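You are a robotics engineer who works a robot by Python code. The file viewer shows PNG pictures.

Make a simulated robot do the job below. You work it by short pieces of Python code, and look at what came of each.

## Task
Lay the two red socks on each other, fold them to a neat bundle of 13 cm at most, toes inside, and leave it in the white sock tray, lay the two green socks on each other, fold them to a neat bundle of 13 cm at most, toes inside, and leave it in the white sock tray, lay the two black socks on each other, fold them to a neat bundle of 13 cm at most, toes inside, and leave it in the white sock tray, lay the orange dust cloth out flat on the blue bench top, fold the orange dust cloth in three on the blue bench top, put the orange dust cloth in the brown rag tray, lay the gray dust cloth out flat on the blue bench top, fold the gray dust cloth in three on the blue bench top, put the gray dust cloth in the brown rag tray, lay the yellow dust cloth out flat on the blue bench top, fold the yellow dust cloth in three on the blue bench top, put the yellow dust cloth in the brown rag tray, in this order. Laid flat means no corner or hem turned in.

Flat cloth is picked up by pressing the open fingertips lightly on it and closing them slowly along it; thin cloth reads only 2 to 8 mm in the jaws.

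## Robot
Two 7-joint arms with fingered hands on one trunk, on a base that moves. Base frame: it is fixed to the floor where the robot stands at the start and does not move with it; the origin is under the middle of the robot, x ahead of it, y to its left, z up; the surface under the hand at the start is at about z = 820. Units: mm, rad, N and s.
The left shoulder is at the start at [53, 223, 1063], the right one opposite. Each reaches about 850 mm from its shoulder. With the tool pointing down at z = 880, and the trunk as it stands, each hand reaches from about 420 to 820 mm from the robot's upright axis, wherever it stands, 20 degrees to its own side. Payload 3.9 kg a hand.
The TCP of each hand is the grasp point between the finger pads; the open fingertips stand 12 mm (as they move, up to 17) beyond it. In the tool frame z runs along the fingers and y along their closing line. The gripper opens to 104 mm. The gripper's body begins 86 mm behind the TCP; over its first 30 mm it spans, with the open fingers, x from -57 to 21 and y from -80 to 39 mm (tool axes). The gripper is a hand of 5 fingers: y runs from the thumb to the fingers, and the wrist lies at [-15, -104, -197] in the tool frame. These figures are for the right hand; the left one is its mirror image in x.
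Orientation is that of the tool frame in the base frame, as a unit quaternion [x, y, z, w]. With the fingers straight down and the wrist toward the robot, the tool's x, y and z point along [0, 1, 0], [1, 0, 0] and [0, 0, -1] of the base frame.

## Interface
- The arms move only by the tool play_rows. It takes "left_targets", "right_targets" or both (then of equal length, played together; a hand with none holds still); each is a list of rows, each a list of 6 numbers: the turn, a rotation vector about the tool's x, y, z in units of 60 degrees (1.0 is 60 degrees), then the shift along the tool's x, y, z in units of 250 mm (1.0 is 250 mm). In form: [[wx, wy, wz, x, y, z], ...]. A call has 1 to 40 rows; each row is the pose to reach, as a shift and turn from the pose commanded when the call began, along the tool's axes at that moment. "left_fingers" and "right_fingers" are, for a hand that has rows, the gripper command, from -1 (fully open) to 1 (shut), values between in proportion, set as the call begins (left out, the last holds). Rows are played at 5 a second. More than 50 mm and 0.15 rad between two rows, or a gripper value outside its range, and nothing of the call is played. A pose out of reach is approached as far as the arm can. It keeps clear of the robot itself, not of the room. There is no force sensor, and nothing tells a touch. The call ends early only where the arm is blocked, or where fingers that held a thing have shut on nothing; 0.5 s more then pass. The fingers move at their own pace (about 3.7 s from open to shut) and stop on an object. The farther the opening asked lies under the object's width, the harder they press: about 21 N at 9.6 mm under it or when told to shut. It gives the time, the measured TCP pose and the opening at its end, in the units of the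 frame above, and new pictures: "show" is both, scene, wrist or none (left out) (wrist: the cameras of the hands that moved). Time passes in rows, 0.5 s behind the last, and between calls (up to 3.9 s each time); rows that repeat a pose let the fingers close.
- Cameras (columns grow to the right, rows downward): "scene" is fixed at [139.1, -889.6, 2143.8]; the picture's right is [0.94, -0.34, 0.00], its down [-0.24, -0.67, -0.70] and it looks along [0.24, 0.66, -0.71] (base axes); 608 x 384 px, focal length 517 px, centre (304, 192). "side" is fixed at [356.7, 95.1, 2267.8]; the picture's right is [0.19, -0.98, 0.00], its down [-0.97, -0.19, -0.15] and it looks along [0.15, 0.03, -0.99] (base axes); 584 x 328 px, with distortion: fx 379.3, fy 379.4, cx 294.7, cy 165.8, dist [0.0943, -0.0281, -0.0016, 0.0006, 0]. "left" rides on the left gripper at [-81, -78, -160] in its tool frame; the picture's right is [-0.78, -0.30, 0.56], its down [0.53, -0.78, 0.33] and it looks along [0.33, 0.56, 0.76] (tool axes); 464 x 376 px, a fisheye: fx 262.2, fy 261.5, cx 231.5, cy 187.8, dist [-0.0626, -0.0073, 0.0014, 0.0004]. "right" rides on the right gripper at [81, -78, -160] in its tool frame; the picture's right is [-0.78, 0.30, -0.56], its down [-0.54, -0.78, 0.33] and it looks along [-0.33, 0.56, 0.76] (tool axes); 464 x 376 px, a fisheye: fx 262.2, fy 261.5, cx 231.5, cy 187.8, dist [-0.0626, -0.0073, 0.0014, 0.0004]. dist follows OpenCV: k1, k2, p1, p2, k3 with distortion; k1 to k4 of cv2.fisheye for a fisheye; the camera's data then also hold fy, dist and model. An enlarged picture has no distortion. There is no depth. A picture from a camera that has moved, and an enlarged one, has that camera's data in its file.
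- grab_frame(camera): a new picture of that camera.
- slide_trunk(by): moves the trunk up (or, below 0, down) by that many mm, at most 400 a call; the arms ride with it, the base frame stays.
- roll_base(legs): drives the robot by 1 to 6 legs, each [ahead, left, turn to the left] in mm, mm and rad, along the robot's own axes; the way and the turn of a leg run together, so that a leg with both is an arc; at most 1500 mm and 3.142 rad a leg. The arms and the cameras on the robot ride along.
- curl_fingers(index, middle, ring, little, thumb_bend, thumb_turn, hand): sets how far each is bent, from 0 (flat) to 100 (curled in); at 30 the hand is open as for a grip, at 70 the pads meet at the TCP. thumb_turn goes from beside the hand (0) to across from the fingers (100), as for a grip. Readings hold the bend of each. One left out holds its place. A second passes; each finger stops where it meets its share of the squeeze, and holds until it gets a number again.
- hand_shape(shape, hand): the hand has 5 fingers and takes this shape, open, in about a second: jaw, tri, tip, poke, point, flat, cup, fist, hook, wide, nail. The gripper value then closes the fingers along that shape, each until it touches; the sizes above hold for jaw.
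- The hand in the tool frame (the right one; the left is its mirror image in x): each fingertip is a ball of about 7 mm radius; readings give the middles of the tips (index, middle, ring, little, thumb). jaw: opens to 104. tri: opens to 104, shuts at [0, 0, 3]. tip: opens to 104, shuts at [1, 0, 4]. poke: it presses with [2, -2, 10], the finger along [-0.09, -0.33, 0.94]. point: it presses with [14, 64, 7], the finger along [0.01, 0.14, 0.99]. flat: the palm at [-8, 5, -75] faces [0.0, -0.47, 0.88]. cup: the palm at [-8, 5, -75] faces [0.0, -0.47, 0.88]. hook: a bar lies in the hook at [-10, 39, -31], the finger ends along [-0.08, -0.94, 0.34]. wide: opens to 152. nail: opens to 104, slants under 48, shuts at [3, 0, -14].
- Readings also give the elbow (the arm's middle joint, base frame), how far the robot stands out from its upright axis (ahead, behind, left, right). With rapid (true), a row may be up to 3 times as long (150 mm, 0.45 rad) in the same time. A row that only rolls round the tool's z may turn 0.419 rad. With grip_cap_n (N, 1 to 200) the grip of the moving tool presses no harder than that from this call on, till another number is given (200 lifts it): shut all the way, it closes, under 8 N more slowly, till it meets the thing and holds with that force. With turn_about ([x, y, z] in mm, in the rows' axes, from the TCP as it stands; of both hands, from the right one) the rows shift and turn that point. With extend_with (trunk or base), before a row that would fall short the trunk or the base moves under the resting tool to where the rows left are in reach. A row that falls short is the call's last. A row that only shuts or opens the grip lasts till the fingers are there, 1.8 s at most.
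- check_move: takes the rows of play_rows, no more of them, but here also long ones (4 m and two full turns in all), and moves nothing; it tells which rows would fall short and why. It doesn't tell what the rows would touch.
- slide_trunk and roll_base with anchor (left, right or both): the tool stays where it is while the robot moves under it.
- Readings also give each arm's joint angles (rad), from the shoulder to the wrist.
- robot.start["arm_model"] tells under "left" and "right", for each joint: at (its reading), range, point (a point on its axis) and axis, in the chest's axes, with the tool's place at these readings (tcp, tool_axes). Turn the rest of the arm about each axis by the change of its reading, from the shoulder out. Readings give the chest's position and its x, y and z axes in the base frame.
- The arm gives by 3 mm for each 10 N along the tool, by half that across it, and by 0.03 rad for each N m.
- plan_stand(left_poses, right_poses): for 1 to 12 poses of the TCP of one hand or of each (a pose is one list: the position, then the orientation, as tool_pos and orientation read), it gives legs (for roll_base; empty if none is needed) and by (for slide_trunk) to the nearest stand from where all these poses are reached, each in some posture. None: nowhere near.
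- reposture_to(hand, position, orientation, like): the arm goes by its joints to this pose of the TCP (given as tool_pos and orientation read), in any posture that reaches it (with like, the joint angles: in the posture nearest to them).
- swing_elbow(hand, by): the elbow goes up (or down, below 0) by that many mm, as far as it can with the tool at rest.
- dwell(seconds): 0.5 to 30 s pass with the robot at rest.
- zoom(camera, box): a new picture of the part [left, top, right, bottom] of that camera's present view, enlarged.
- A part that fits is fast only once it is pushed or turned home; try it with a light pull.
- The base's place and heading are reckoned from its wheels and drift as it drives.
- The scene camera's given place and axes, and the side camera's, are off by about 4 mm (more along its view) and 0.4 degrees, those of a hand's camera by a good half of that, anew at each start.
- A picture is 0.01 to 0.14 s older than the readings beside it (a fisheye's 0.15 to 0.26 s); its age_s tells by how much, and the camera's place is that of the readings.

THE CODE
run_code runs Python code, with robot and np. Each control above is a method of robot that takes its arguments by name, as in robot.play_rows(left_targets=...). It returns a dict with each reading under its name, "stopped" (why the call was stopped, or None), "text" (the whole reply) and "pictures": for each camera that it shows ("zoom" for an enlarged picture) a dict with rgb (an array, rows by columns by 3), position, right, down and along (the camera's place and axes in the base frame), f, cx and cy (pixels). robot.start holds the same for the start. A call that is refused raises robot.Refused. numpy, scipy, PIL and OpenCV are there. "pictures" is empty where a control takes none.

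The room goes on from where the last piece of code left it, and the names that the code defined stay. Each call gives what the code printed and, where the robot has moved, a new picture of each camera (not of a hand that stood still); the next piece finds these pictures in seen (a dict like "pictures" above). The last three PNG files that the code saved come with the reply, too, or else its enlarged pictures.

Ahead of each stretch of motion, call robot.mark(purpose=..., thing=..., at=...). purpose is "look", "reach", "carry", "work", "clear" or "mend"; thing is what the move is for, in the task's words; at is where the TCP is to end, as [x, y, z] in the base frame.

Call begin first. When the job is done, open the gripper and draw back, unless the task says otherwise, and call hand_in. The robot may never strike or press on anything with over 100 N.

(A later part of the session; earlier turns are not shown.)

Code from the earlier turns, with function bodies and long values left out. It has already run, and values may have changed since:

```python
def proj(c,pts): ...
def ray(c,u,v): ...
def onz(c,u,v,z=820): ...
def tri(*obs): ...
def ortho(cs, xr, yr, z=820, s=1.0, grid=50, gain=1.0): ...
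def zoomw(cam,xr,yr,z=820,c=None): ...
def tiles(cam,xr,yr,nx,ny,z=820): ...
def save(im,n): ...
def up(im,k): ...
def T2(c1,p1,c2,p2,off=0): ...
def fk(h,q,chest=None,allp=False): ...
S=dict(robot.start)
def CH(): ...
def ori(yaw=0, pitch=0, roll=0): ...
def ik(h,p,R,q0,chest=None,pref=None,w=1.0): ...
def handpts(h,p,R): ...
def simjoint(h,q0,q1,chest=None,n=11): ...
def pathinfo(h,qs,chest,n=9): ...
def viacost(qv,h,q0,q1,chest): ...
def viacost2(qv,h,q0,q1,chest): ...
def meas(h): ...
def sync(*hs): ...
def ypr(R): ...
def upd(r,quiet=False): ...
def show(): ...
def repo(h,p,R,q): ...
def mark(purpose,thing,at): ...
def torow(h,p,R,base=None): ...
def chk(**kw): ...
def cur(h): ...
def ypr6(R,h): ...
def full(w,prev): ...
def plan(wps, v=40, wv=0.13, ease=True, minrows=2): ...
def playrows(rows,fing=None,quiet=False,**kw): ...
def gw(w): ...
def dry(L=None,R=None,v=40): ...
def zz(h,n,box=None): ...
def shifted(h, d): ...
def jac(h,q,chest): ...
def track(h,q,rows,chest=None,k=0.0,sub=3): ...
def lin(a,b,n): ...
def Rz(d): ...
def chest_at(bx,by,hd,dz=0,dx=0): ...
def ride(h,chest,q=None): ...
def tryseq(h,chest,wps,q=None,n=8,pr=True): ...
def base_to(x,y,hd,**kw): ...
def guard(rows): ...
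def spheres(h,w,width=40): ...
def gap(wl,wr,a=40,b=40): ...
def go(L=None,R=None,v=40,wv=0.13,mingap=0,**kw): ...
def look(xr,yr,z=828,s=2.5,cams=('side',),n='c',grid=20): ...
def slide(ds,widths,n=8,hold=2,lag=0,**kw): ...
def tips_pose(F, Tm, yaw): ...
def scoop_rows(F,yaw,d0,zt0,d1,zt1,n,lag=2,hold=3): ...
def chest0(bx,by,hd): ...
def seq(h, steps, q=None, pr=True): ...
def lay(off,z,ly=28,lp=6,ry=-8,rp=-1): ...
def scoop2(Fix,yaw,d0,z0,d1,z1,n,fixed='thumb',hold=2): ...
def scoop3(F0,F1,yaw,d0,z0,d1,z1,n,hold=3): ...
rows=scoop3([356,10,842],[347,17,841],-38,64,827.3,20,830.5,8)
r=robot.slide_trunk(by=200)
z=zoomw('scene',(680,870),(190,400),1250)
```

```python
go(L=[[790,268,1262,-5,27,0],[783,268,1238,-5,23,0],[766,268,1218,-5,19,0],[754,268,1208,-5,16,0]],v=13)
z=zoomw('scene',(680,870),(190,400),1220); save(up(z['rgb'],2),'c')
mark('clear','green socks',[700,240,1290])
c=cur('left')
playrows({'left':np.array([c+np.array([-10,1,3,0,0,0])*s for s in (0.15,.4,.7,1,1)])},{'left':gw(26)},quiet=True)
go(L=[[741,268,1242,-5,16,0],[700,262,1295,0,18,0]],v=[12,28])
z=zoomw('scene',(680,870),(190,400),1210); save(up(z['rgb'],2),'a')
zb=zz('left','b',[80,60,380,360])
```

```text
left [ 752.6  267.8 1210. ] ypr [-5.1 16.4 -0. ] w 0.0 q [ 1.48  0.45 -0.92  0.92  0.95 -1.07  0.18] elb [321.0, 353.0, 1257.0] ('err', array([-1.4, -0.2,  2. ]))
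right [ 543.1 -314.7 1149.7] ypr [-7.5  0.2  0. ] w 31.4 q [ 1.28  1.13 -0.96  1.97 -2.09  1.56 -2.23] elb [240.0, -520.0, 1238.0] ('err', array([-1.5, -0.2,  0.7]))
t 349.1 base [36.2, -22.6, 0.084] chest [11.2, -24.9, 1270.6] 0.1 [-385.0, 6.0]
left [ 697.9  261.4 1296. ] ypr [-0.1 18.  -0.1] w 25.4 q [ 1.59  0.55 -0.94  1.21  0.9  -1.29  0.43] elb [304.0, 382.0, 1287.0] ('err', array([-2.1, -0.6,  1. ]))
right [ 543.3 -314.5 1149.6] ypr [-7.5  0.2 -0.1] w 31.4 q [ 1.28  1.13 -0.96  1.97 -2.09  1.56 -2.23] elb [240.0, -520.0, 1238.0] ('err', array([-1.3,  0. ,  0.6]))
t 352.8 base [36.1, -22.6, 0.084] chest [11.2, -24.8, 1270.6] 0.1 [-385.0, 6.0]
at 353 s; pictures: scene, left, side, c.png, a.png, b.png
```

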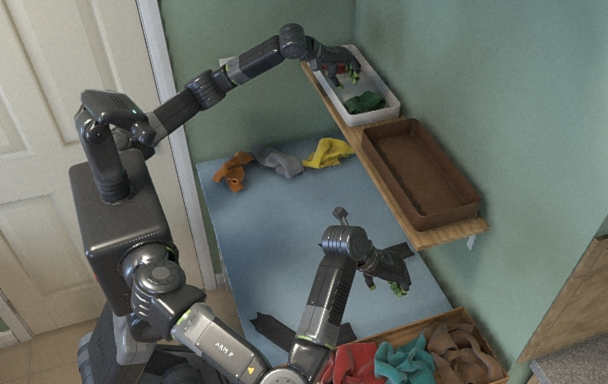

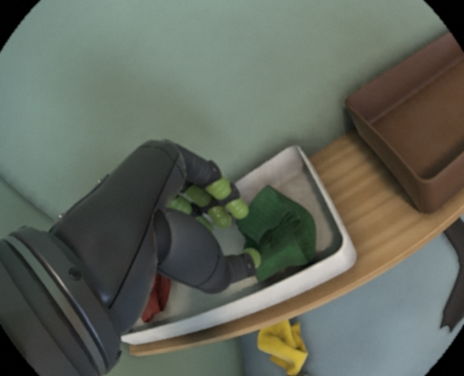

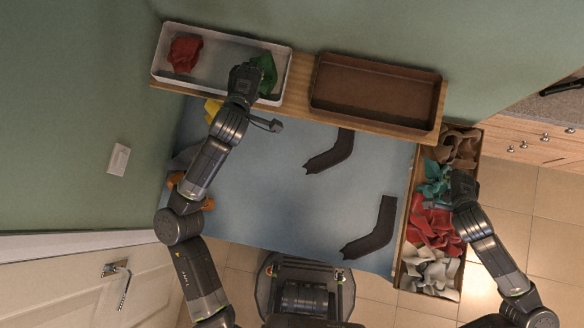

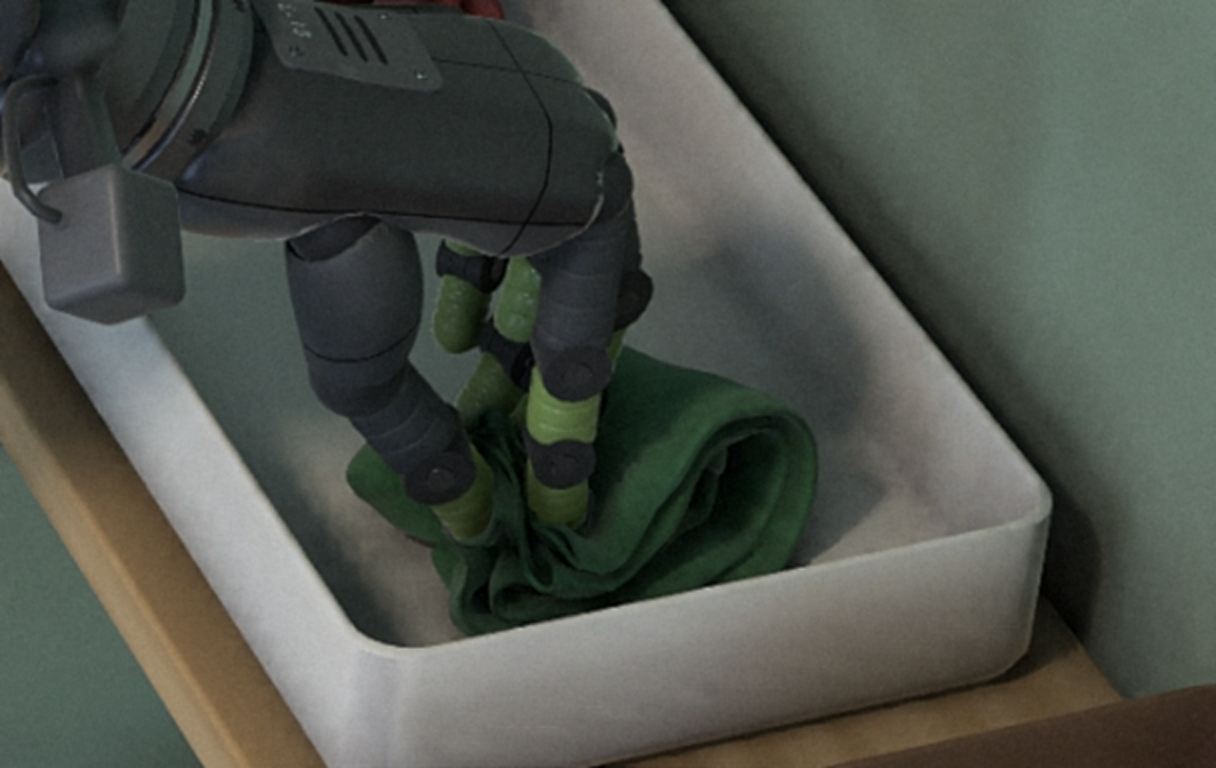

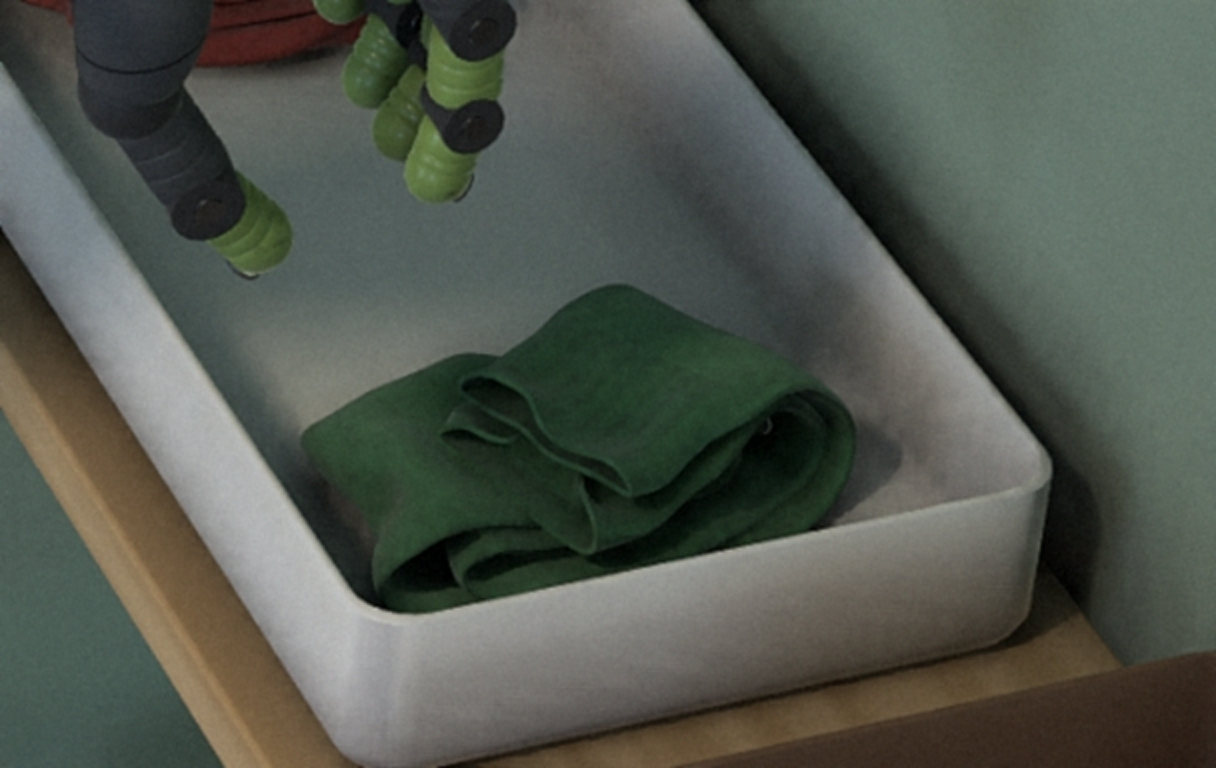

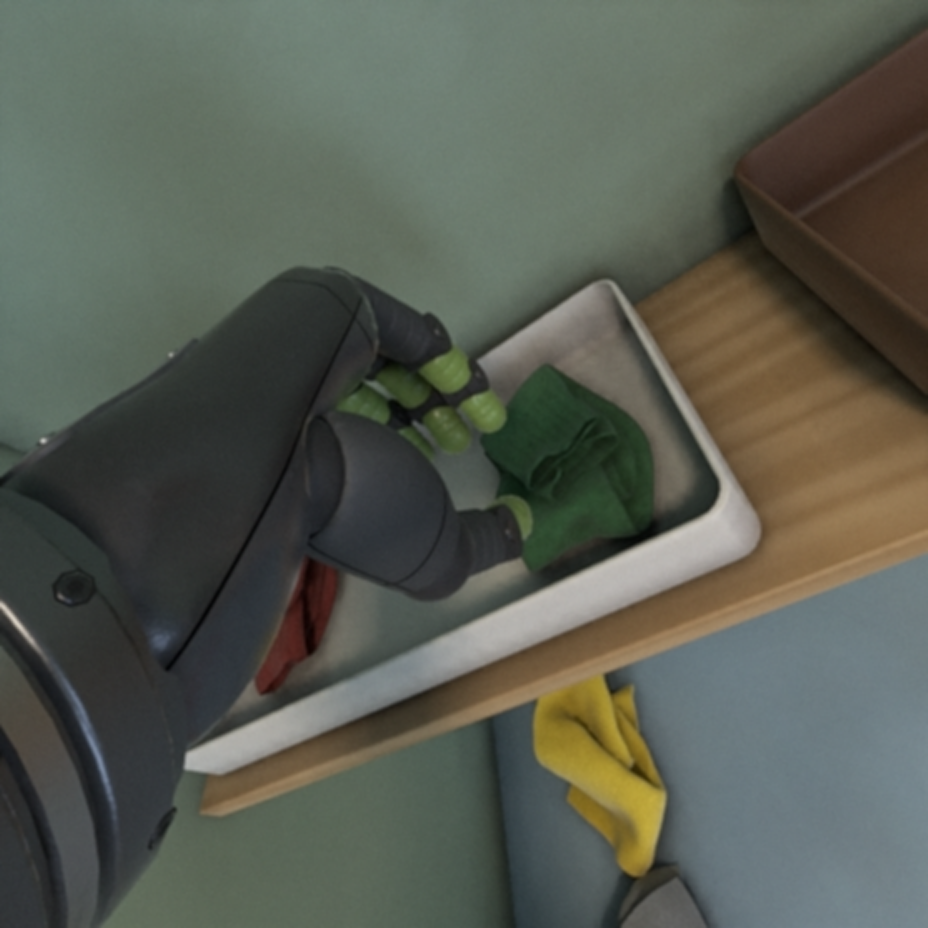

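```python
look((220,860),(-340,140),z=824,cams=('side','scene'),s=1.5,n='a')
look((220,620),(-340,-200),z=880,cams=('side','scene','right'),s=2.4,n='b')
for st in [(-150,-200,-5),(-170,-250,0),(-160,-170,-12)]:
    print(st)
    seq('left',[(CH(),[[600,180,1260,20,8,0],[570,100,1150,40,4,0]]),(chest0(36,-22.6,4.8),[[575,82,833,40,2,0],[470,60,955,35,8,0]],-200),(chest0(*st),[[270,-140,925,30,8,0],[289,-112,840,31,2,0],[280,-100,870,-55,5,0],[390,-225,854,-35,-35,0],[490,-236,833,0,-5,0],[365,-215,861,-25,35,0]])])
    seq('right',[(CH(),[[600,-150,1100,0,0,0]]),(chest0(36,-22.6,4.8),[[795,-30,833,0,0,0],[690,-50,955]],-200),(chest0(*st),[[485,-262,925,0,0,-12],[505,-236,842,0,0,-12],[400,-480,980,-10,0,0]])])
```

```text
2.25  1.26 -2.01  2.36] elb [ 232.   96. 1149.] ymax 96.0 zmin 1149.0 wr [ 149. -193. 1106.] err 0
  left [ 289. -112.  840.   31.    2.    0.] q [ 1.86  0.52 -1.82  2.23  1.06 -1.83  2.31] elb [ 229.  137. 1098.] ymax 137.0 zmin 1098.0 wr [ 186. -157. 1033.] err 0
  left [ 280. -100.  870.  -55.    5.    0.] q [ 2.08  1.09 -2.    2.29  1.32 -0.69  0.45] elb [ 109.  283. 1113.] ymax 283.0 zmin 1104.0 wr [ 223.    8. 1057.] err 0
  left [ 390. -225.  854.  -35.  -35.    0.] q [ 1.95  0.14 -1.94  1.14  1.91 -1.34  0.4 ] elb [ 247.   14. 1129.] ymax 255.0 zmin 1128.0 wr [ 421. -229. 1075.] err 0
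  left [ 490. -236.  833.    0.   -5.    0.] q [ 2.01  0.13 -2.15  1.26  1.45 -0.96  1.33] elb [ 243.   13. 1145.] ymax 33.0 zmin 1130.0 wr [ 403. -221. 1039.] err 0
  left [ 365. -215.  861.  -25.   35.    0.] q [ 2.05  0.46 -2.31  2.23  0.   -1.22  2.15] elb [ 225.  122. 1145.] ymax 122.0 zmin 1145.0 wr [ 191. -117.  963.] err 0
right ride [ 543. -317. 1150.   -8.    0.   -0.]
  right [ 600. -150. 1100.    0.    0.    0.] q [ 1.3   0.66 -1.11  1.75 -2.3   1.56 -2.14] elb [ 345. -411. 1206.] ymax -411.0 zmin 1206.0 wr [ 496. -165. 1297.] err 0
right ride [ 600. -150.  900.   -0.   -0.   -0.]
  right [795. -30. 833.   0.   0.   0.] q [ 1.55  0.02 -1.15  0.61 -2.41  1.14 -2.46] elb [ 433. -204. 1013.] ymax -204.0 zmin 986.0 wr [ 691.  -45. 1030.] err 0
  right [690. -50. 955.   0.   0.   0.] q [ 1.61  0.31 -1.09  1.36 -2.34  1.62 -2.21] elb [ 433. -299. 1035.] ymax -226.0 zmin 1011.0 wr [ 586.  -65. 1152.] err 0
right ride [ 490. -338.  955.  -10.   -0.    0.]
  right [ 485. -262.  925.    0.    0.  -12.] q [ 1.63  0.11 -1.23  1.25 -2.41  1.62 -2.31] elb [ 211. -473. 1039.] ymax -473.0 zmin 1035.0 wr [ 381. -236. 1121.] err 0
  right [ 505. -236.  842.    0.    0.  -12.] q [ 1.53  0.01 -1.31  1.09 -2.5   1.46 -2.28] elb [ 209. -442. 1003.] ymax -442.0 zmin 1003.0 wr [ 401. -210. 1038.] err 0
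  right [ 400. -480.  980.  -10.    0.    0.] q [ 1.55  0.78 -0.96  1.79 -2.15  1.7  -2.27] elb [ 110. -667. 1031.] ymax -479.0 zmin 1004.0 wr [ 295. -477. 1177.] err 0
(-170, -250, 0)
left ride [ 697.  260. 1298.   -0.   18.    0.]
  left [ 600.  180. 1260.   20.    8.    0.] q [ 1.58  0.48 -1.03  1.57  0.78 -1.82  1.04] elb [ 319.  359. 1284.] ymax 380.0 zmin 1284.0 wr [ 472.  149. 1441.] err 0
  left [ 570.  100. 1150.   40.    4.    0.] q [ 1.49  0.28 -1.25  1.58  0.74 -2.    1.61] elb [ 345.  298. 1252.] ymax 352.0 zmin 1246.0 wr [ 470.   36. 1339.] err 0
left ride [570. 100. 950.  40.   4.   0.]
  left [575.  82. 833.  40.   2.   0.] q [ 1.59  0.31 -1.53  1.7   0.81 -1.85  1.9 ] elb [ 382.  309. 1023.] ymax 319.0 zmin 1023.0 wr [ 480.   22. 1026.] err 0
  left [470.  60. 955.  35.   8.   0.] q [ 2.02  0.28 -1.59  2.08  1.24 -2.    2.2 ] elb [ 374.  299. 1156.] ymax 311.0 zmin 1029.0 wr [ 354.   -3. 1136.] err 0
left ride [ 269. -204.  955.   30.    8.    0.]
  left [ 270. -140.  925.   30.    8.    0.] q [ 1.98  0.49 -1.66  2.24  1.14 -1.94  2.16] elb [ 176.  108. 1137.] ymax 108.0 zmin 1137.0 wr [ 149. -193. 1106.] err 0
  left [ 289. -112.  840.   31.    2.    0.] q [ 1.83  0.6  -1.79  2.18  0.97 -1.75  2.11] elb [ 166.  141. 1088.] ymax 141.0 zmin 1088.0 wr [ 186. -157. 1033.] err 0
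  left [ 280. -100.  870.  -55.    5.    0.] q [ 1.99  1.09 -1.9   2.14  1.55 -0.69  0.1 ] elb [  50.  253. 1101.] ymax 253.0 zmin 1092.0 wr [ 223.    8. 1057.] err 0
  left [ 390. -225.  854.  -35.  -35.    0.] q [ 1.91  0.1  -1.91  1.01  1.9  -1.37  0.24] elb [ 210.  -16. 1118.] ymax 229.0 zmin 1114.0 wr [ 421. -229. 1075.] err 0
  left [ 490. -236.  833.    0.   -5.    0.] q [ 1.96  0.11 -2.1   1.14  1.48 -0.93  1.15] elb [ 207.   -9. 1131.] ymax 6.0 zmin 1119.0 wr [ 403. -221. 1039.] err 0
  left [ 365. -215.  861.  -25.   35.    0.] q [ 1.95  0.6  -2.2   2.16 -0.06 -1.01  1.99] elb [ 161.  143. 1114.] ymax 143.0 zmin 1114.0 wr [ 191. -117.  963.] err 0
right ride [ 543. -317. 1150.   -8.    0.   -0.]
  right [ 600. -150. 1100.    0.    0.    0.] q [ 1.3   0.66 -1.11  1.75 -2.3   1.56 -2.14] elb [ 345. -411. 1206.] ymax -411.0 zmin 1206.0 wr [ 496. -165. 1297.] err 0
right ride [ 600. -150.  900.   -0.   -0.   -0.]
  right [795. -30. 833.   0.   0.   0.] q [ 1.55  0.02 -1.15  0.61 -2.41  1.14 -2.46] elb [ 433. -204. 1013.] ymax -204.0 zmin 986.0 wr [ 691.  -45. 1030.] err 0
  right [690. -50. 955.   0.   0.   0.] q [ 1.61  0.31 -1.09  1.36 -2.34  1.62 -2.21] elb [ 433. -299. 1035.] ymax -226.0 zmin 1011.0 wr [ 586.  -65. 1152.] err 0
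right ride [ 479. -332.  955.   -5.   -0.    0.]
  right [ 485. -262.  925.    0.    0.  -12.] q [ 1.65  0.06 -1.23  1.14 -2.43  1.62 -2.28] elb [ 214. -477. 1045.] ymax -477.0 zmin 1036.0 wr [ 381. -236. 1121.] err 0
  right [ 505. -236.  842.    0.    0.  -12.] q [ 1.55 -0.04 -1.3   0.95 -2.51  1.44 -2.26] elb [ 209. -442. 1010.] ymax -442.0 zmin 1010.0 wr [ 401. -210. 1038.] err 0
  right [ 400. -480.  980.  -10.    0.    0.] q [ 1.56  0.76 -0.96  1.8  -2.19  1.75 -2.18] elb [ 134. -688. 1031.] ymax -484.0 zmin 1009.0 wr [ 295. -477. 1177.] err 0
(-160, -170, -12)
left ride [ 697.  260. 1298.   -0.   18.    0.]
  left [ 600.  180. 1260.   20.    8.    0.] q [ 1.58  0.48 -1.03  1.57  0.78 -1.82  1.04] elb [ 319.  359. 1284.] ymax 380.0 zmin 1284.0 wr [ 472.  149. 1441.] err 0
  left [ 570.  100. 1150.   40.    4.    0.] q [ 1.49  0.28 -1.25  1.58  0.74 -2.    1.61] elb [ 345.  298. 1252.] ymax 352.0 zmin 1246.0 wr [ 470.   36. 1339.] err 0
left ride [570. 100. 950.  40.   4.   0.]
  left [575.  82. 833.  40.   2.   0.] q [ 1.59  0.31 -1.53  1.7   0.81 -1.85  1.9 ] elb [ 382.  309. 1023.] ymax 319.0 zmin 1023.0 wr [ 480.   22. 1026.] err 0
  left [470.  60. 955.  35.   8.   0.] q [ 2.02  0.28 -1.59  2.08  1.24 -2.    2.2 ] elb [ 374.  299. 1156.] ymax 311.0 zmin 1029.0 wr [ 354.   -3. 1136.] err 0
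left ride [ 279. -216.  955.   18.    8.    0.]
  left [ 270. -140.  925.   30.    8.    0.] q [ 2.05  0.42 -1.72  2.24  1.32 -2.01  2.44] elb [ 250.   88. 1160.] ymax 88.0 zmin 1155.0 wr [ 149. -192. 1106.] err 0
  left [ 289. -112.  840.   31.    2.    0.] q [ 1.9   0.56 -1.86  2.24  1.12 -1.83  2.4 ] elb [ 252.  130. 1108.] ymax 130.0 zmin 1108.0 wr [ 186. -157. 1033.] err 0
  left [ 280. -100.  870.  -55.    5.    0.] q [ 2.14  1.16 -2.06  2.34  1.22 -0.72  0.59] elb [ 137.  293. 1114.] ymax 293.0 zmin 1113.0 wr [ 223.    8. 1057.] err 0
  left [ 390. -225.  854.  -35.  -35.    0.] q [ 1.97  0.23 -1.97  1.17  1.92 -1.32  0.46] elb [ 262.   23. 1133.] ymax 263.0 zmin 1130.0 wr [ 421. -229. 1075.] err 0
  left [ 490. -236.  833.    0.   -5.    0.] q [ 2.03  0.21 -2.19  1.29  1.45 -0.97  1.39] elb [ 257.   20. 1151.] ymax 41.0 zmin 1135.0 wr [ 403. -221. 1039.] err 0
  left [ 365. -215.  861.  -25.   35.    0.] q [ 2.09  0.47 -2.37  2.25  0.05 -1.29  2.22] elb [ 247.  108. 1158.] ymax 108.0 zmin 1158.0 wr [ 191. -117.  963.] err 0
right ride [ 543. -317. 1150.   -8.    0.   -0.]
  right [ 600. -150. 1100.    0.    0.    0.] q [ 1.3   0.66 -1.11  1.75 -2.3   1.56 -2.14] elb [ 345. -411. 1206.] ymax -411.0 zmin 1206.0 wr [ 496. -165. 1297.] err 0
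right ride [ 600. -150.  900.   -0.   -0.   -0.]
  right [795. -30. 833.   0.   0.   0.] q [ 1.55  0.02 -1.15  0.61 -2.41  1.14 -2.46] elb [ 433. -204. 1013.] ymax -204.0 zmin 986.0 wr [ 691.  -45. 1030.] err 0
  right [690. -50. 955.   0.   0.   0.] q [ 1.61  0.31 -1.09  1.36 -2.34  1.62 -2.21] elb [ 433. -299. 1035.] ymax -226.0 zmin 1011.0 wr [ 586.  -65. 1152.] err 0
right ride [ 458. -385.  955.  -17.   -0.   -0.]
  right [ 485. -262.  925.    0.    0.  -12.] q [ 1.66 -0.02 -1.24  1.08 -2.39  1.51 -2.42] elb [ 173. -444. 1047.] ymax -444.0 zmin 1036.0 wr [ 381. -236. 1121.] err 0
  right [ 505. -236.  842.    0.    0.  -12.] q [ 1.55 -0.13 -1.31  0.9  -2.47  1.34 -2.4 ] elb [ 172. -407. 1011.] ymax -407.0 zmin 1011.0 wr [ 401. -210. 1038.] err 0
  right [ 400. -480.  980.  -10.    0.    0.] q [ 1.59  0.63 -0.99  1.6  -2.16  1.61 -2.4 ] elb [  78. -634. 1035.] ymax -448.0 zmin 1011.0 wr [ 295. -477. 1177.] err 0
at 353 s; pictures: a.png, b.png
```

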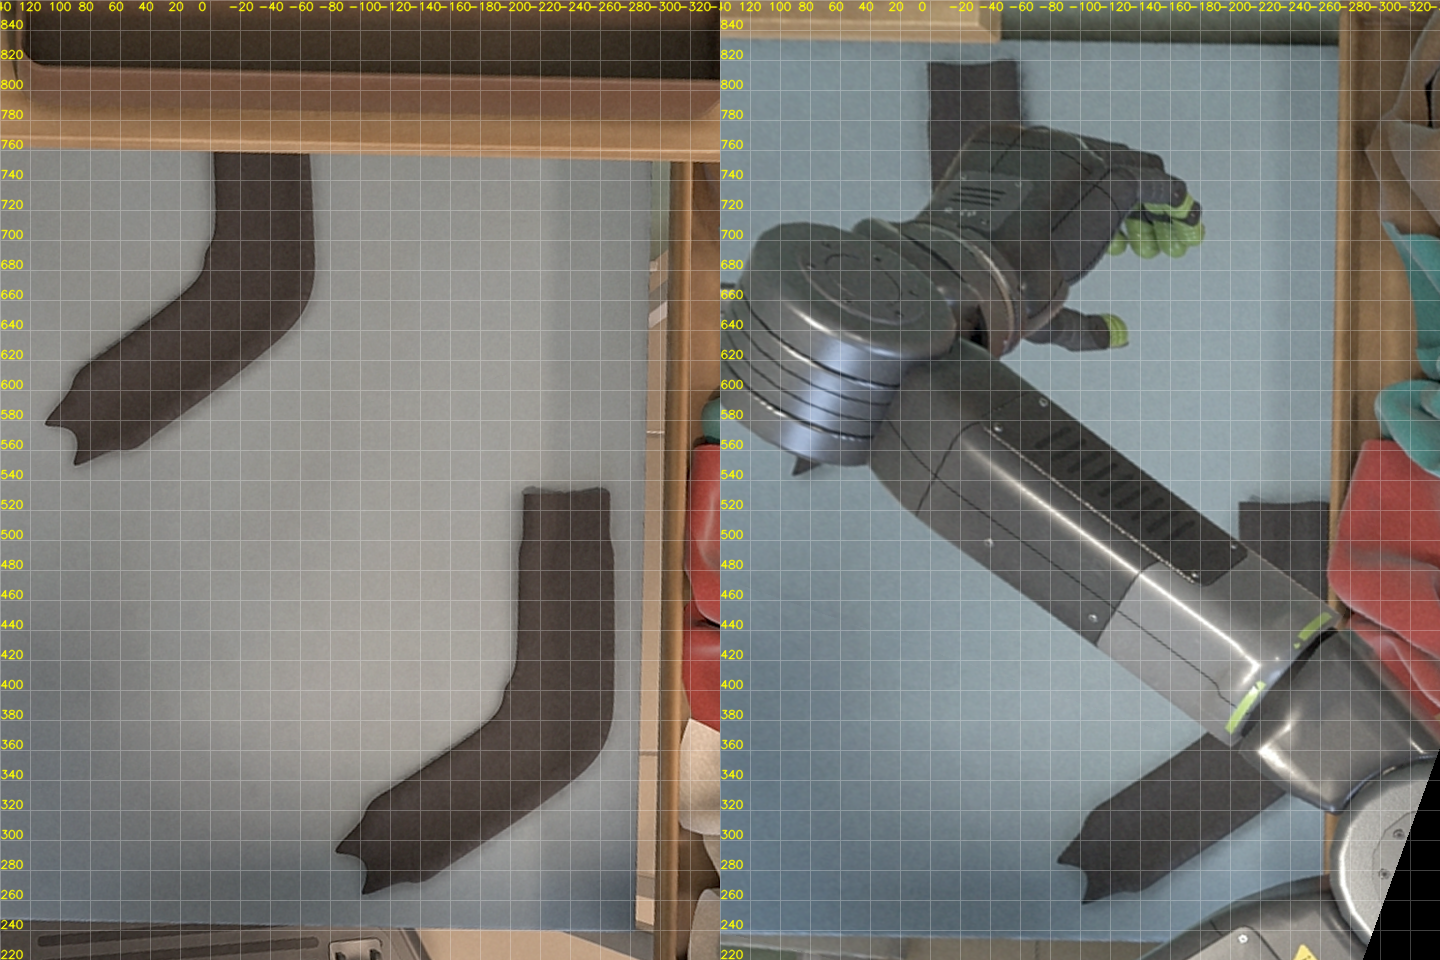

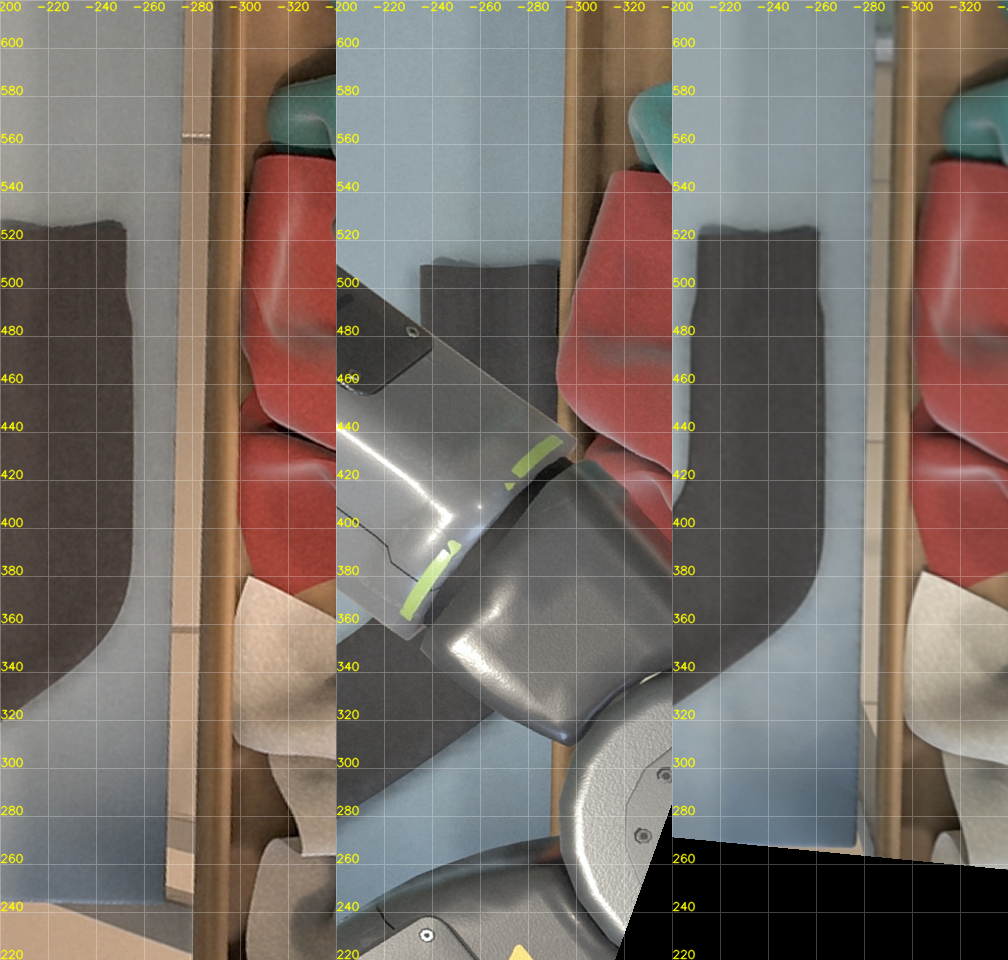

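```python
mark('reach','black socks',[575,80,833])
go(L=[[610,190,1275,15,12,0],[570,110,1190,32,8,0],[568,90,1120,38,6,0]],R=[[560,-260,1145,-5,0,0],[578,-190,1130,-2,0,0],[585,-140,1105,0,0,0]],v=42,wl=36,wr=30,quiet=True)
r=robot.slide_trunk(by=-200); upd(r,True); sync()
go(L=[[570,85,890,38,3,0],[572,82,866,38,2,0]],R=[[700,-70,885,0,0,0],[780,-32,866,0,0,0]],v=40)
look((520,620),(30,130),z=824,cams=('side','left','scene'),s=4,n='a',grid=10)
look((750,870),(-90,20),z=826,cams=('right','scene'),s=4,n='b',grid=10)
look((680,880),(180,360),z=1205,cams=('side',),s=4,n='c');
```

```text
Traceback (most recent call last):
  File "code115", line 2, in <module>
    go(L=[[610,190,1275,15,12,0],[570,110,1190,32,8,0],[568,90,1120,38,6,0]],R=[[560,-260,1145,-5,0,0],[578,-190,1130,-2,0,0],[585,-140,1105,0,0,0]],v=42,wl=36,wr=30,quiet=True)
    ~~^^^^^^^^^^^^^^^^^^^^^^^^^^^^^^^^^^^^^^^^^^^^^^^^^^^^^^^^^^^^^^^^^^^^^^^^^^^^^^^^^^^^^^^^^^^^^^^^^^^^^^^^^^^^^^^^^^^^^^^^^^^^^^^^^^^^^^^^^^^^^^^^^^^^^^^^^^^^^^^^^^^^^^^^^^^
  File "code39", line 8, in go
    if g<mingap: raise RuntimeError('hands too near: %.0f'%g)
                 ^^^^^^^^^^^^^^^^^^^^^^^^^^^^^^^^^^^^^^^^^^^^
RuntimeError: hands too near: -6
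at 353 s; pictures: none, as the robot has not moved
```

```python
def armsph(h,w,q,chest=None,width=30):
    p,r=spheres(h,np.array(w,float),width); _,_,pts,_=jac(h,q,chest)
    E,W=pts[3],pts[5]; s=np.linspace(0,1,7)[:-1,None]
    return np.vstack([p,E+(W-E)*s]),np.r_[r,62,[44]*5]
def gap2(wl,wr,ql,qr,chest=None):
    p,r=armsph('left',wl,ql,chest); q,s=armsph('right',wr,qr,chest)
    D=np.linalg.norm(p[:,None]-q[None],axis=2)-r[:,None]-s[None]; i=np.unravel_index(D.argmin(),D.shape)
    return round(D.min()),(int(i[0]),int(i[1]))
def solve(h,w,q0,ch): return track(h,q0,[np.array(w,float)]*6,ch)[-1][0]
ch=chest0(36,-22.6,4.8); qL0=[1.59,0.31,-1.53,1.7,0.81,-1.85,1.9]; qR0=[1.55,0.02,-1.15,0.61,-2.41,1.14,-2.46]
for wl in ([575,80,833,38,2,0],[575,80,833,28,2,0],[572,85,833,-52,5,0]):
  for d in ([0,0,0],[-60,20,60],[-105,60,120]):
    a=np.array(wl,float); a[:3]+=d; b=np.array([795,-30,833,0,0,0.]); b[:3]+=d
    ql=solve('left',a,qL0,ch); qr=solve('right',b,qR0,ch); print(wl,d,gap2(a,b,ql,qr,ch))
ch=chest0(-170,-250,0)
for a,b in (([268,-178,935,20,8,0],[499,-242,870,0,0,-18]),([289,-112,840,30,2,0],[505,-236,844,0,0,-18]),([268,-178,935,-55,8,0],[499,-242,870,0,0,-18])):
    ql=solve('left',a,qL0,ch); qr=solve('right',b,qR0,ch); print(a,gap2(a,b,ql,qr,ch),ql.round(2),qr.round(2))
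print(gap2([595.5,315,832,26,2,0],[781,169,831,-8,-1,0],[1.18,0.22,-0.9,1.56,0.37,-1.66,0.95],[1.55,0.18,-1.25,0.8,-2.45,1.35,-2.04],chest0(38.8,60.3,19.5)))
```

```text
[575, 80, 833, 38, 2, 0] [0, 0, 0] (14, (19, 25))
[575, 80, 833, 38, 2, 0] [-60, 20, 60] (38, (19, 25))
[575, 80, 833, 38, 2, 0] [-105, 60, 120] (50, (19, 18))
[575, 80, 833, 28, 2, 0] [0, 0, 0] (29, (19, 25))
[575, 80, 833, 28, 2, 0] [-60, 20, 60] (54, (19, 25))
[575, 80, 833, 28, 2, 0] [-105, 60, 120] (69, (19, 18))
[572, 85, 833, -52, 5, 0] [0, 0, 0] (84, (12, 19))
[572, 85, 833, -52, 5, 0] [-60, 20, 60] (84, (12, 19))
[572, 85, 833, -52, 5, 0] [-105, 60, 120] (84, (12, 19))
[268, -178, 935, 20, 8, 0] (29, (10, 18)) [ 1.83  0.43 -1.48  2.23  1.03 -2.    1.97] [ 1.59 -0.07 -1.31  0.94 -2.53  1.54 -2.31]
[289, -112, 840, 30, 2, 0] (24, (19, 25)) [ 1.58  0.63 -1.52  2.19  0.83 -1.91  1.96] [ 1.56 -0.11 -1.33  0.86 -2.55  1.48 -2.31]
[268, -178, 935, -55, 8, 0] (13, (12, 18)) [ 1.8   0.92 -1.47  2.19  1.42 -0.94  0.4 ] [ 1.59 -0.07 -1.31  0.94 -2.53  1.54 -2.31]
(47, (19, 18))
at 353 s; pictures: none, as the robot has not moved
```

```python
go(L=[[615,205,1280,12,12,0],[572,150,1200,24,8,0],[568,125,1125,28,5,0]],v=44,wl=36,quiet=True)
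r=robot.slide_trunk(by=-200); upd(r,True); sync()
go(L=[[569,115,915,28,4,0],[571,95,885,28,3,0],[572,82,866,28,2,0]],R=[[620,-215,935,-4,0,0],[705,-110,888,0,0,0],[780,-32,866,0,0,0]],v=42,wr=30)
look((520,620),(30,130),z=824,cams=('side','left','scene'),s=4,n='a',grid=10)
look((750,870),(-90,20),z=826,cams=('right','scene'),s=4,n='b',grid=10)
look((680,880),(180,360),z=1205,cams=('side',),s=4,n='c');
```

```text
left [572.6  82.9 864.6] ypr [28.1  1.9 -0.1] w 35.6 q [ 1.59  0.37 -1.42  1.8   0.79 -1.83  1.69] elb [374.0, 331.0, 1023.0] ('err', array([ 0.6,  0.9, -1.4]))
right [779.8 -30.9 864.3] ypr [ 0.2 -0.2  0. ] w 31.4 q [ 1.57  0.11 -1.17  0.81 -2.38  1.25 -2.39] elb [435.0, -230.0, 1021.0] ('err', array([-0.2,  1.1, -1.7]))
t 361.1 base [36.1, -22.6, 0.084] chest [55.8, -20.2, 1067.6] 8.9 [-185.0, 206.0]
at 361 s; pictures: scene, right, left, side, a.png, b.png, c.png
```

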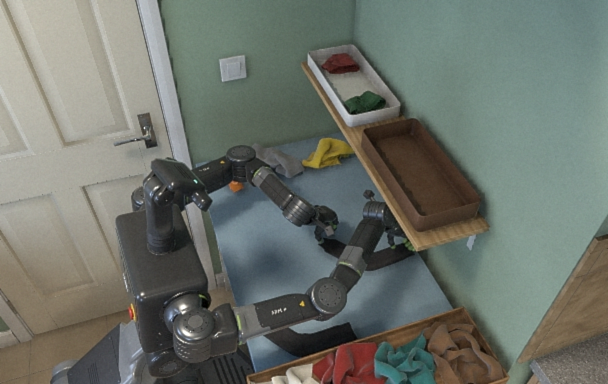

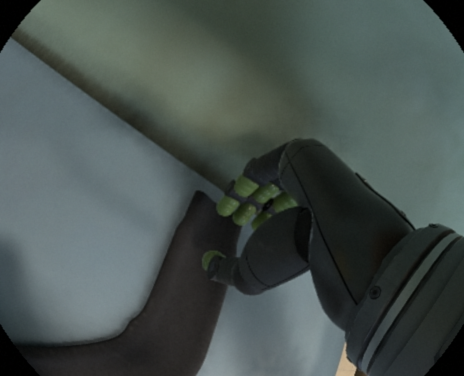

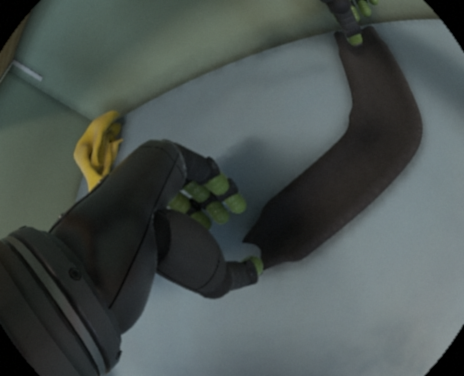

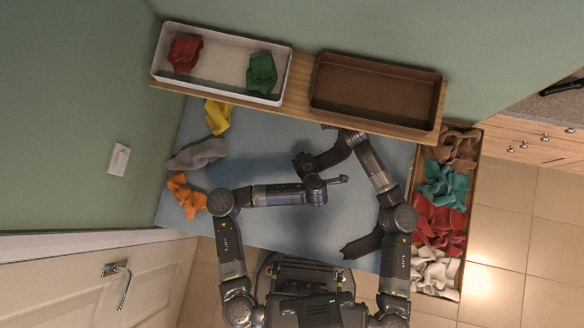

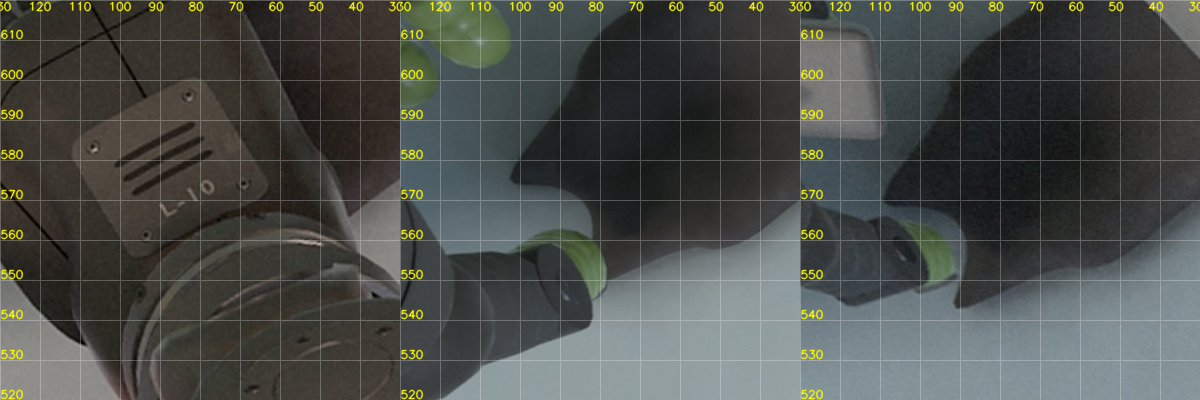

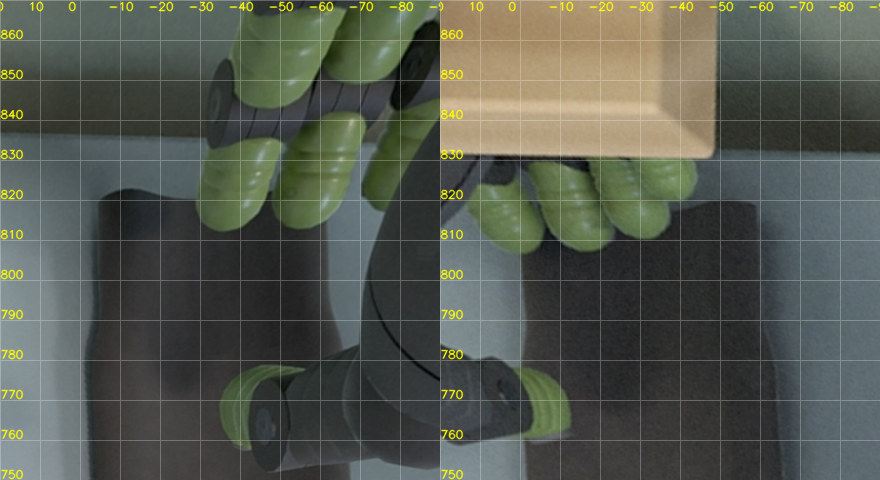

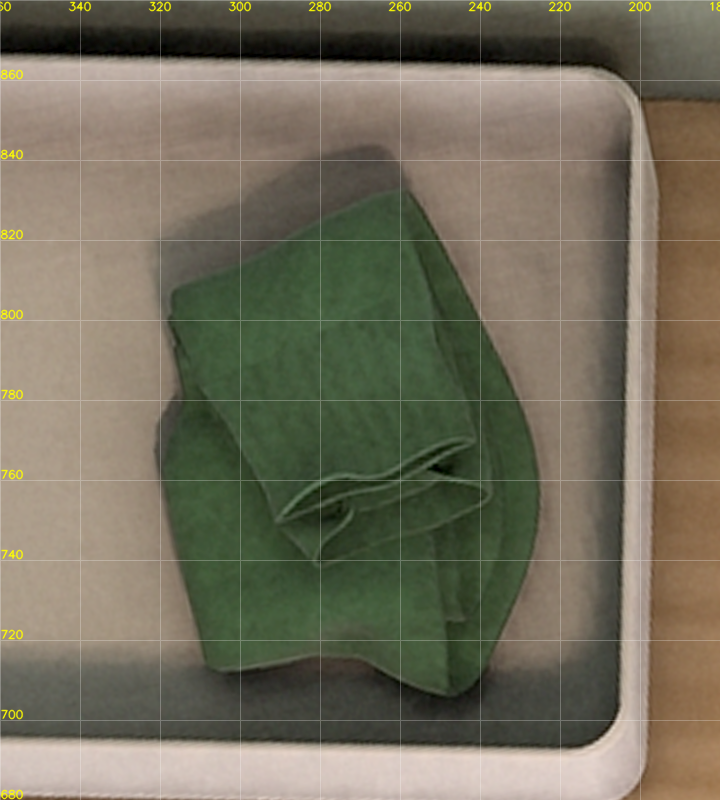

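```python
go(L=[[580,68,845,28,2,0],[581,66.5,832]],R=[[793,-31,845,0,1.5,0],[795,-31,832.3]],v=[14,8])
slide({'left':[0,0,0],'right':[0,-13,0]},{'left':0,'right':0},n=5,hold=2,lag=0)
print(S['left_fingertips'],S['right_fingertips'])
zz('left','a');zz('right','b');
```

```text
left [581.3  67.4 832.9] ypr [28.   1.9 -0.2] w 36.6 q [ 1.54  0.32 -1.45  1.73  0.73 -1.78  1.7 ] elb [378.0, 315.0, 1006.0] ('err', array([0.3, 0.9, 0.9]))
right [795.1 -29.2 833.8] ypr [0.2 1.3 0.2] w 31.0 q [ 1.55  0.06 -1.19  0.68 -2.4   1.13 -2.41] elb [433.0, -213.0, 1012.0] ('err', array([0.1, 1.8, 1.5]))
t 362.9 base [36.1, -22.6, 0.084] chest [54.3, -20.2, 1067.8] 8.8 [-185.0, 206.0]
left [581.7  67.2 833.6] ypr [28.1  1.9 -0.3] w 0.0 q [ 1.54  0.32 -1.45  1.73  0.73 -1.78  1.7 ] elb [378.0, 315.0, 1006.0] ('err', array([0.7, 0.7, 1.6]))
right [782.  -28.  834.2] ypr [0.2 1.4 0.1] w 0.0 q [ 1.53  0.11 -1.2   0.81 -2.41  1.18 -2.35] elb [433.0, -230.0, 1005.0] ('err', array([-0. ,  3. ,  2.2]))
t 364.9 base [36.2, -22.6, 0.084] chest [54.1, -20.2, 1067.7] 8.8 [-185.0, 206.0]
[[-6.5, 2.7, 4.2], [10.7, 3.3, 4.0], [27.9, 0.0, -0.1], [42.8, 2.3, -11.7], [0.5, -13.1, 3.9]] [[4.9, 5.7, 5.0], [-11.0, 2.0, 4.4], [-26.5, 0.2, 0.8], [-43.6, 2.0, -11.8], [0.0, -7.1, 2.5]]
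at 365 s; pictures: scene, right, left, side, a.png, b.png
```

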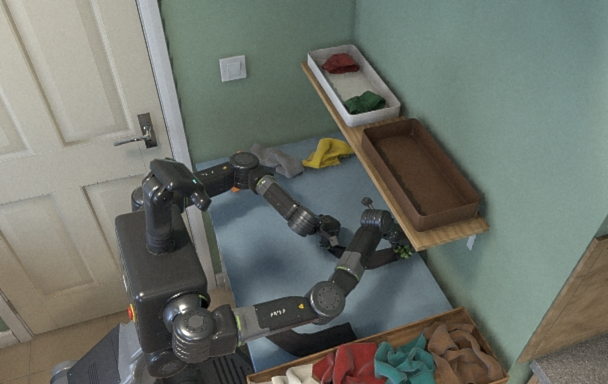

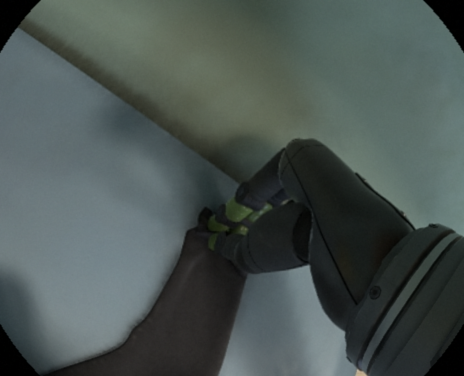

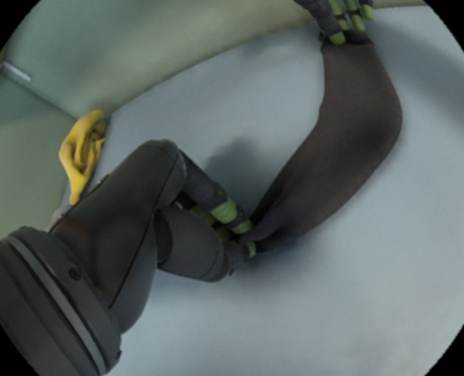

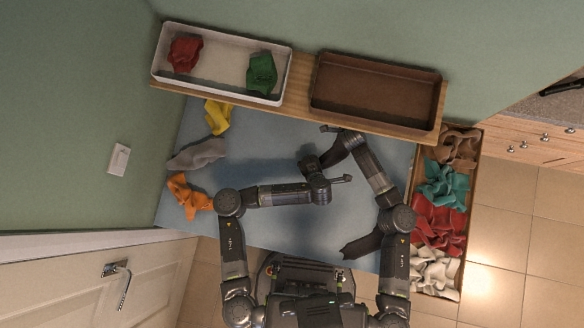

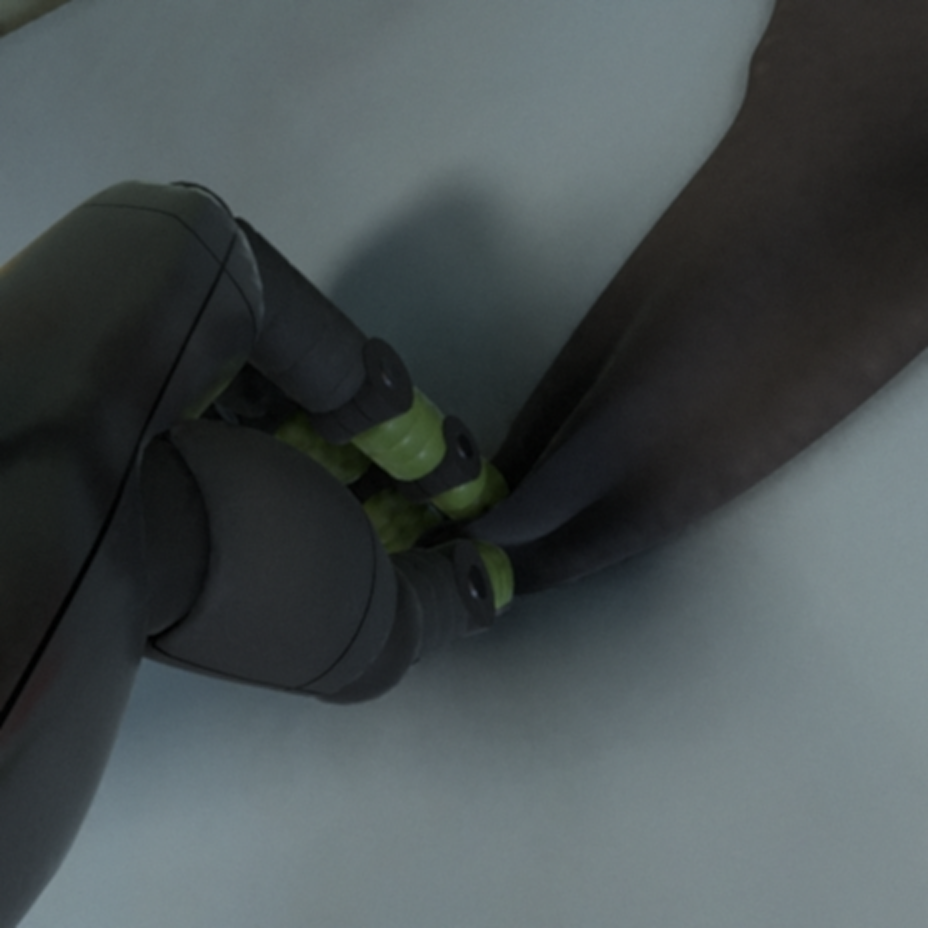

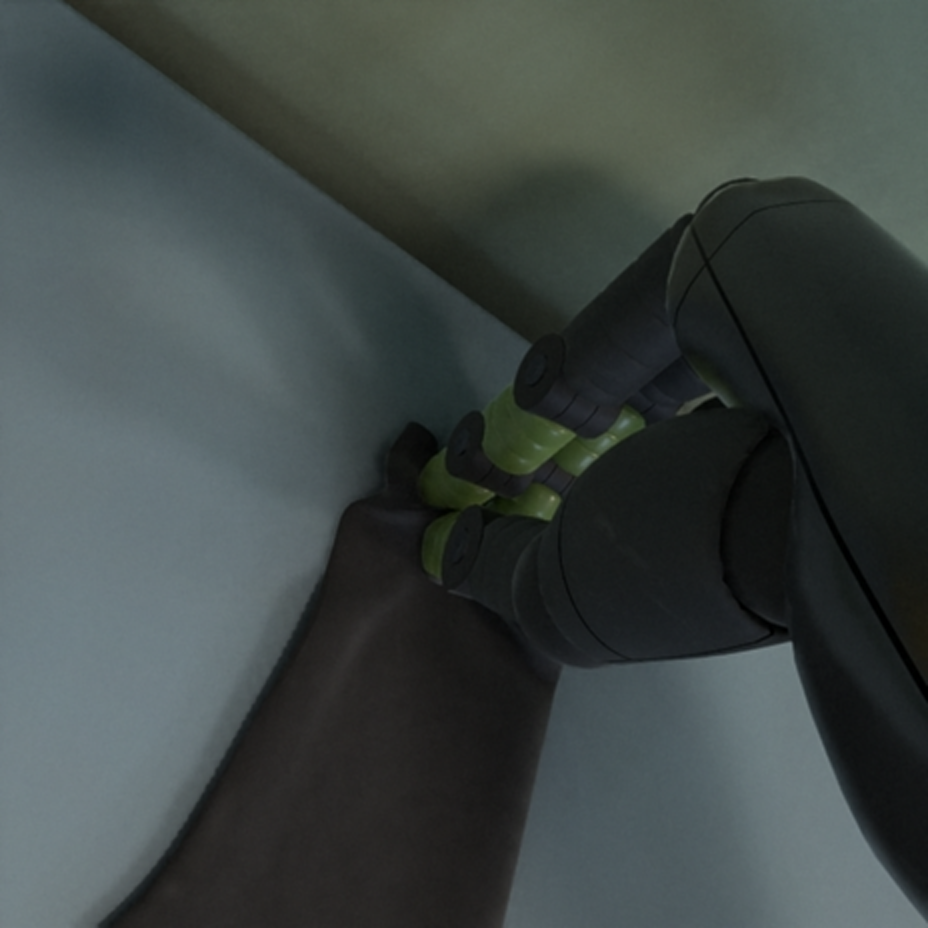

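```python
mark('carry','black socks',[293,-124,840])
l=cur('left'); r_=cur('right')
D=[np.array([-8,-4,35]),np.array([-50,8,62]),np.array([-90,40,95]),np.array([-102,66,122])]
go(L=[list(l[:3]+d)+[28-2*i,2+2*i] for i,d in enumerate(D)],R=[list(r_[:3]+d) for d in D],v=[18,30,30,30])
z=zoomw('scene',(440,720),(-40,220),900); save(up(z['rgb'],2),'b')
ch=chest_at(-170,-250,0); print(ride('left',ch).round(),ride('right',ch).round())
```

```text
GUARD [('right', 'shelf', array([ 613.,  -33., 1095.]))] ('right', 'shelf', array([ 613.,  -33., 1095.])) 1
Traceback (most recent call last):
  File "code120", line 4, in <module>
    go(L=[list(l[:3]+d)+[28-2*i,2+2*i] for i,d in enumerate(D)],R=[list(r_[:3]+d) for d in D],v=[18,30,30,30])
    ~~^^^^^^^^^^^^^^^^^^^^^^^^^^^^^^^^^^^^^^^^^^^^^^^^^^^^^^^^^^^^^^^^^^^^^^^^^^^^^^^^^^^^^^^^^^^^^^^^^^^^^^^^
  File "code39", line 9, in go
    return _go(L=L,R=R,v=v,wv=wv,**kw)
  File "code28", line 24, in go
    if not force: raise RuntimeError('guard')
                  ^^^^^^^^^^^^^^^^^^^^^^^^^^^
RuntimeError: guard
at 365 s; pictures: none, as the robot has not moved
```

```python
D=[np.array([-8,-4,33]),np.array([-55,8,54]),np.array([-95,40,88]),np.array([-106,66,122])]
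go(L=[list(l[:3]+d)+[28-2*i,2+2*i] for i,d in enumerate(D)],R=[list(r_[:3]+d) for d in D],v=[18,30,30,30])
z=zoomw('scene',(440,720),(-40,220),900); save(up(z['rgb'],2),'b')
ch=chest_at(-170,-250,0); print(ride('left',ch).round(),ride('right',ch).round())
```

```text
left [475.5 133.  953.3] ypr [22.   7.8 -0. ] w 0.0 q [ 2.08  0.62 -1.66  2.27  1.13 -1.76  1.9 ] elb [321.0, 398.0, 1158.0] ('err', array([ 0.5,  0.5, -0.7]))
right [676.2  36.2 952.1] ypr [ 0.2  1.1 -0. ] w 0.0 q [ 1.68  0.13 -1.21  1.27 -2.33  1.6  -2.07] elb [438.0, -239.0, 1055.0] ('err', array([ 0.2,  1.2, -1.9]))
t 368.4 base [36.1, -22.6, 0.084] chest [55.2, -19.6, 1067.4] 8.9 [-185.0, 206.0]
[ 281. -133.  955.   17.    8.    0.] [ 472. -246.  953.   -5.    1.    0.]
at 368 s; pictures: scene, right, left, side, b.png
```

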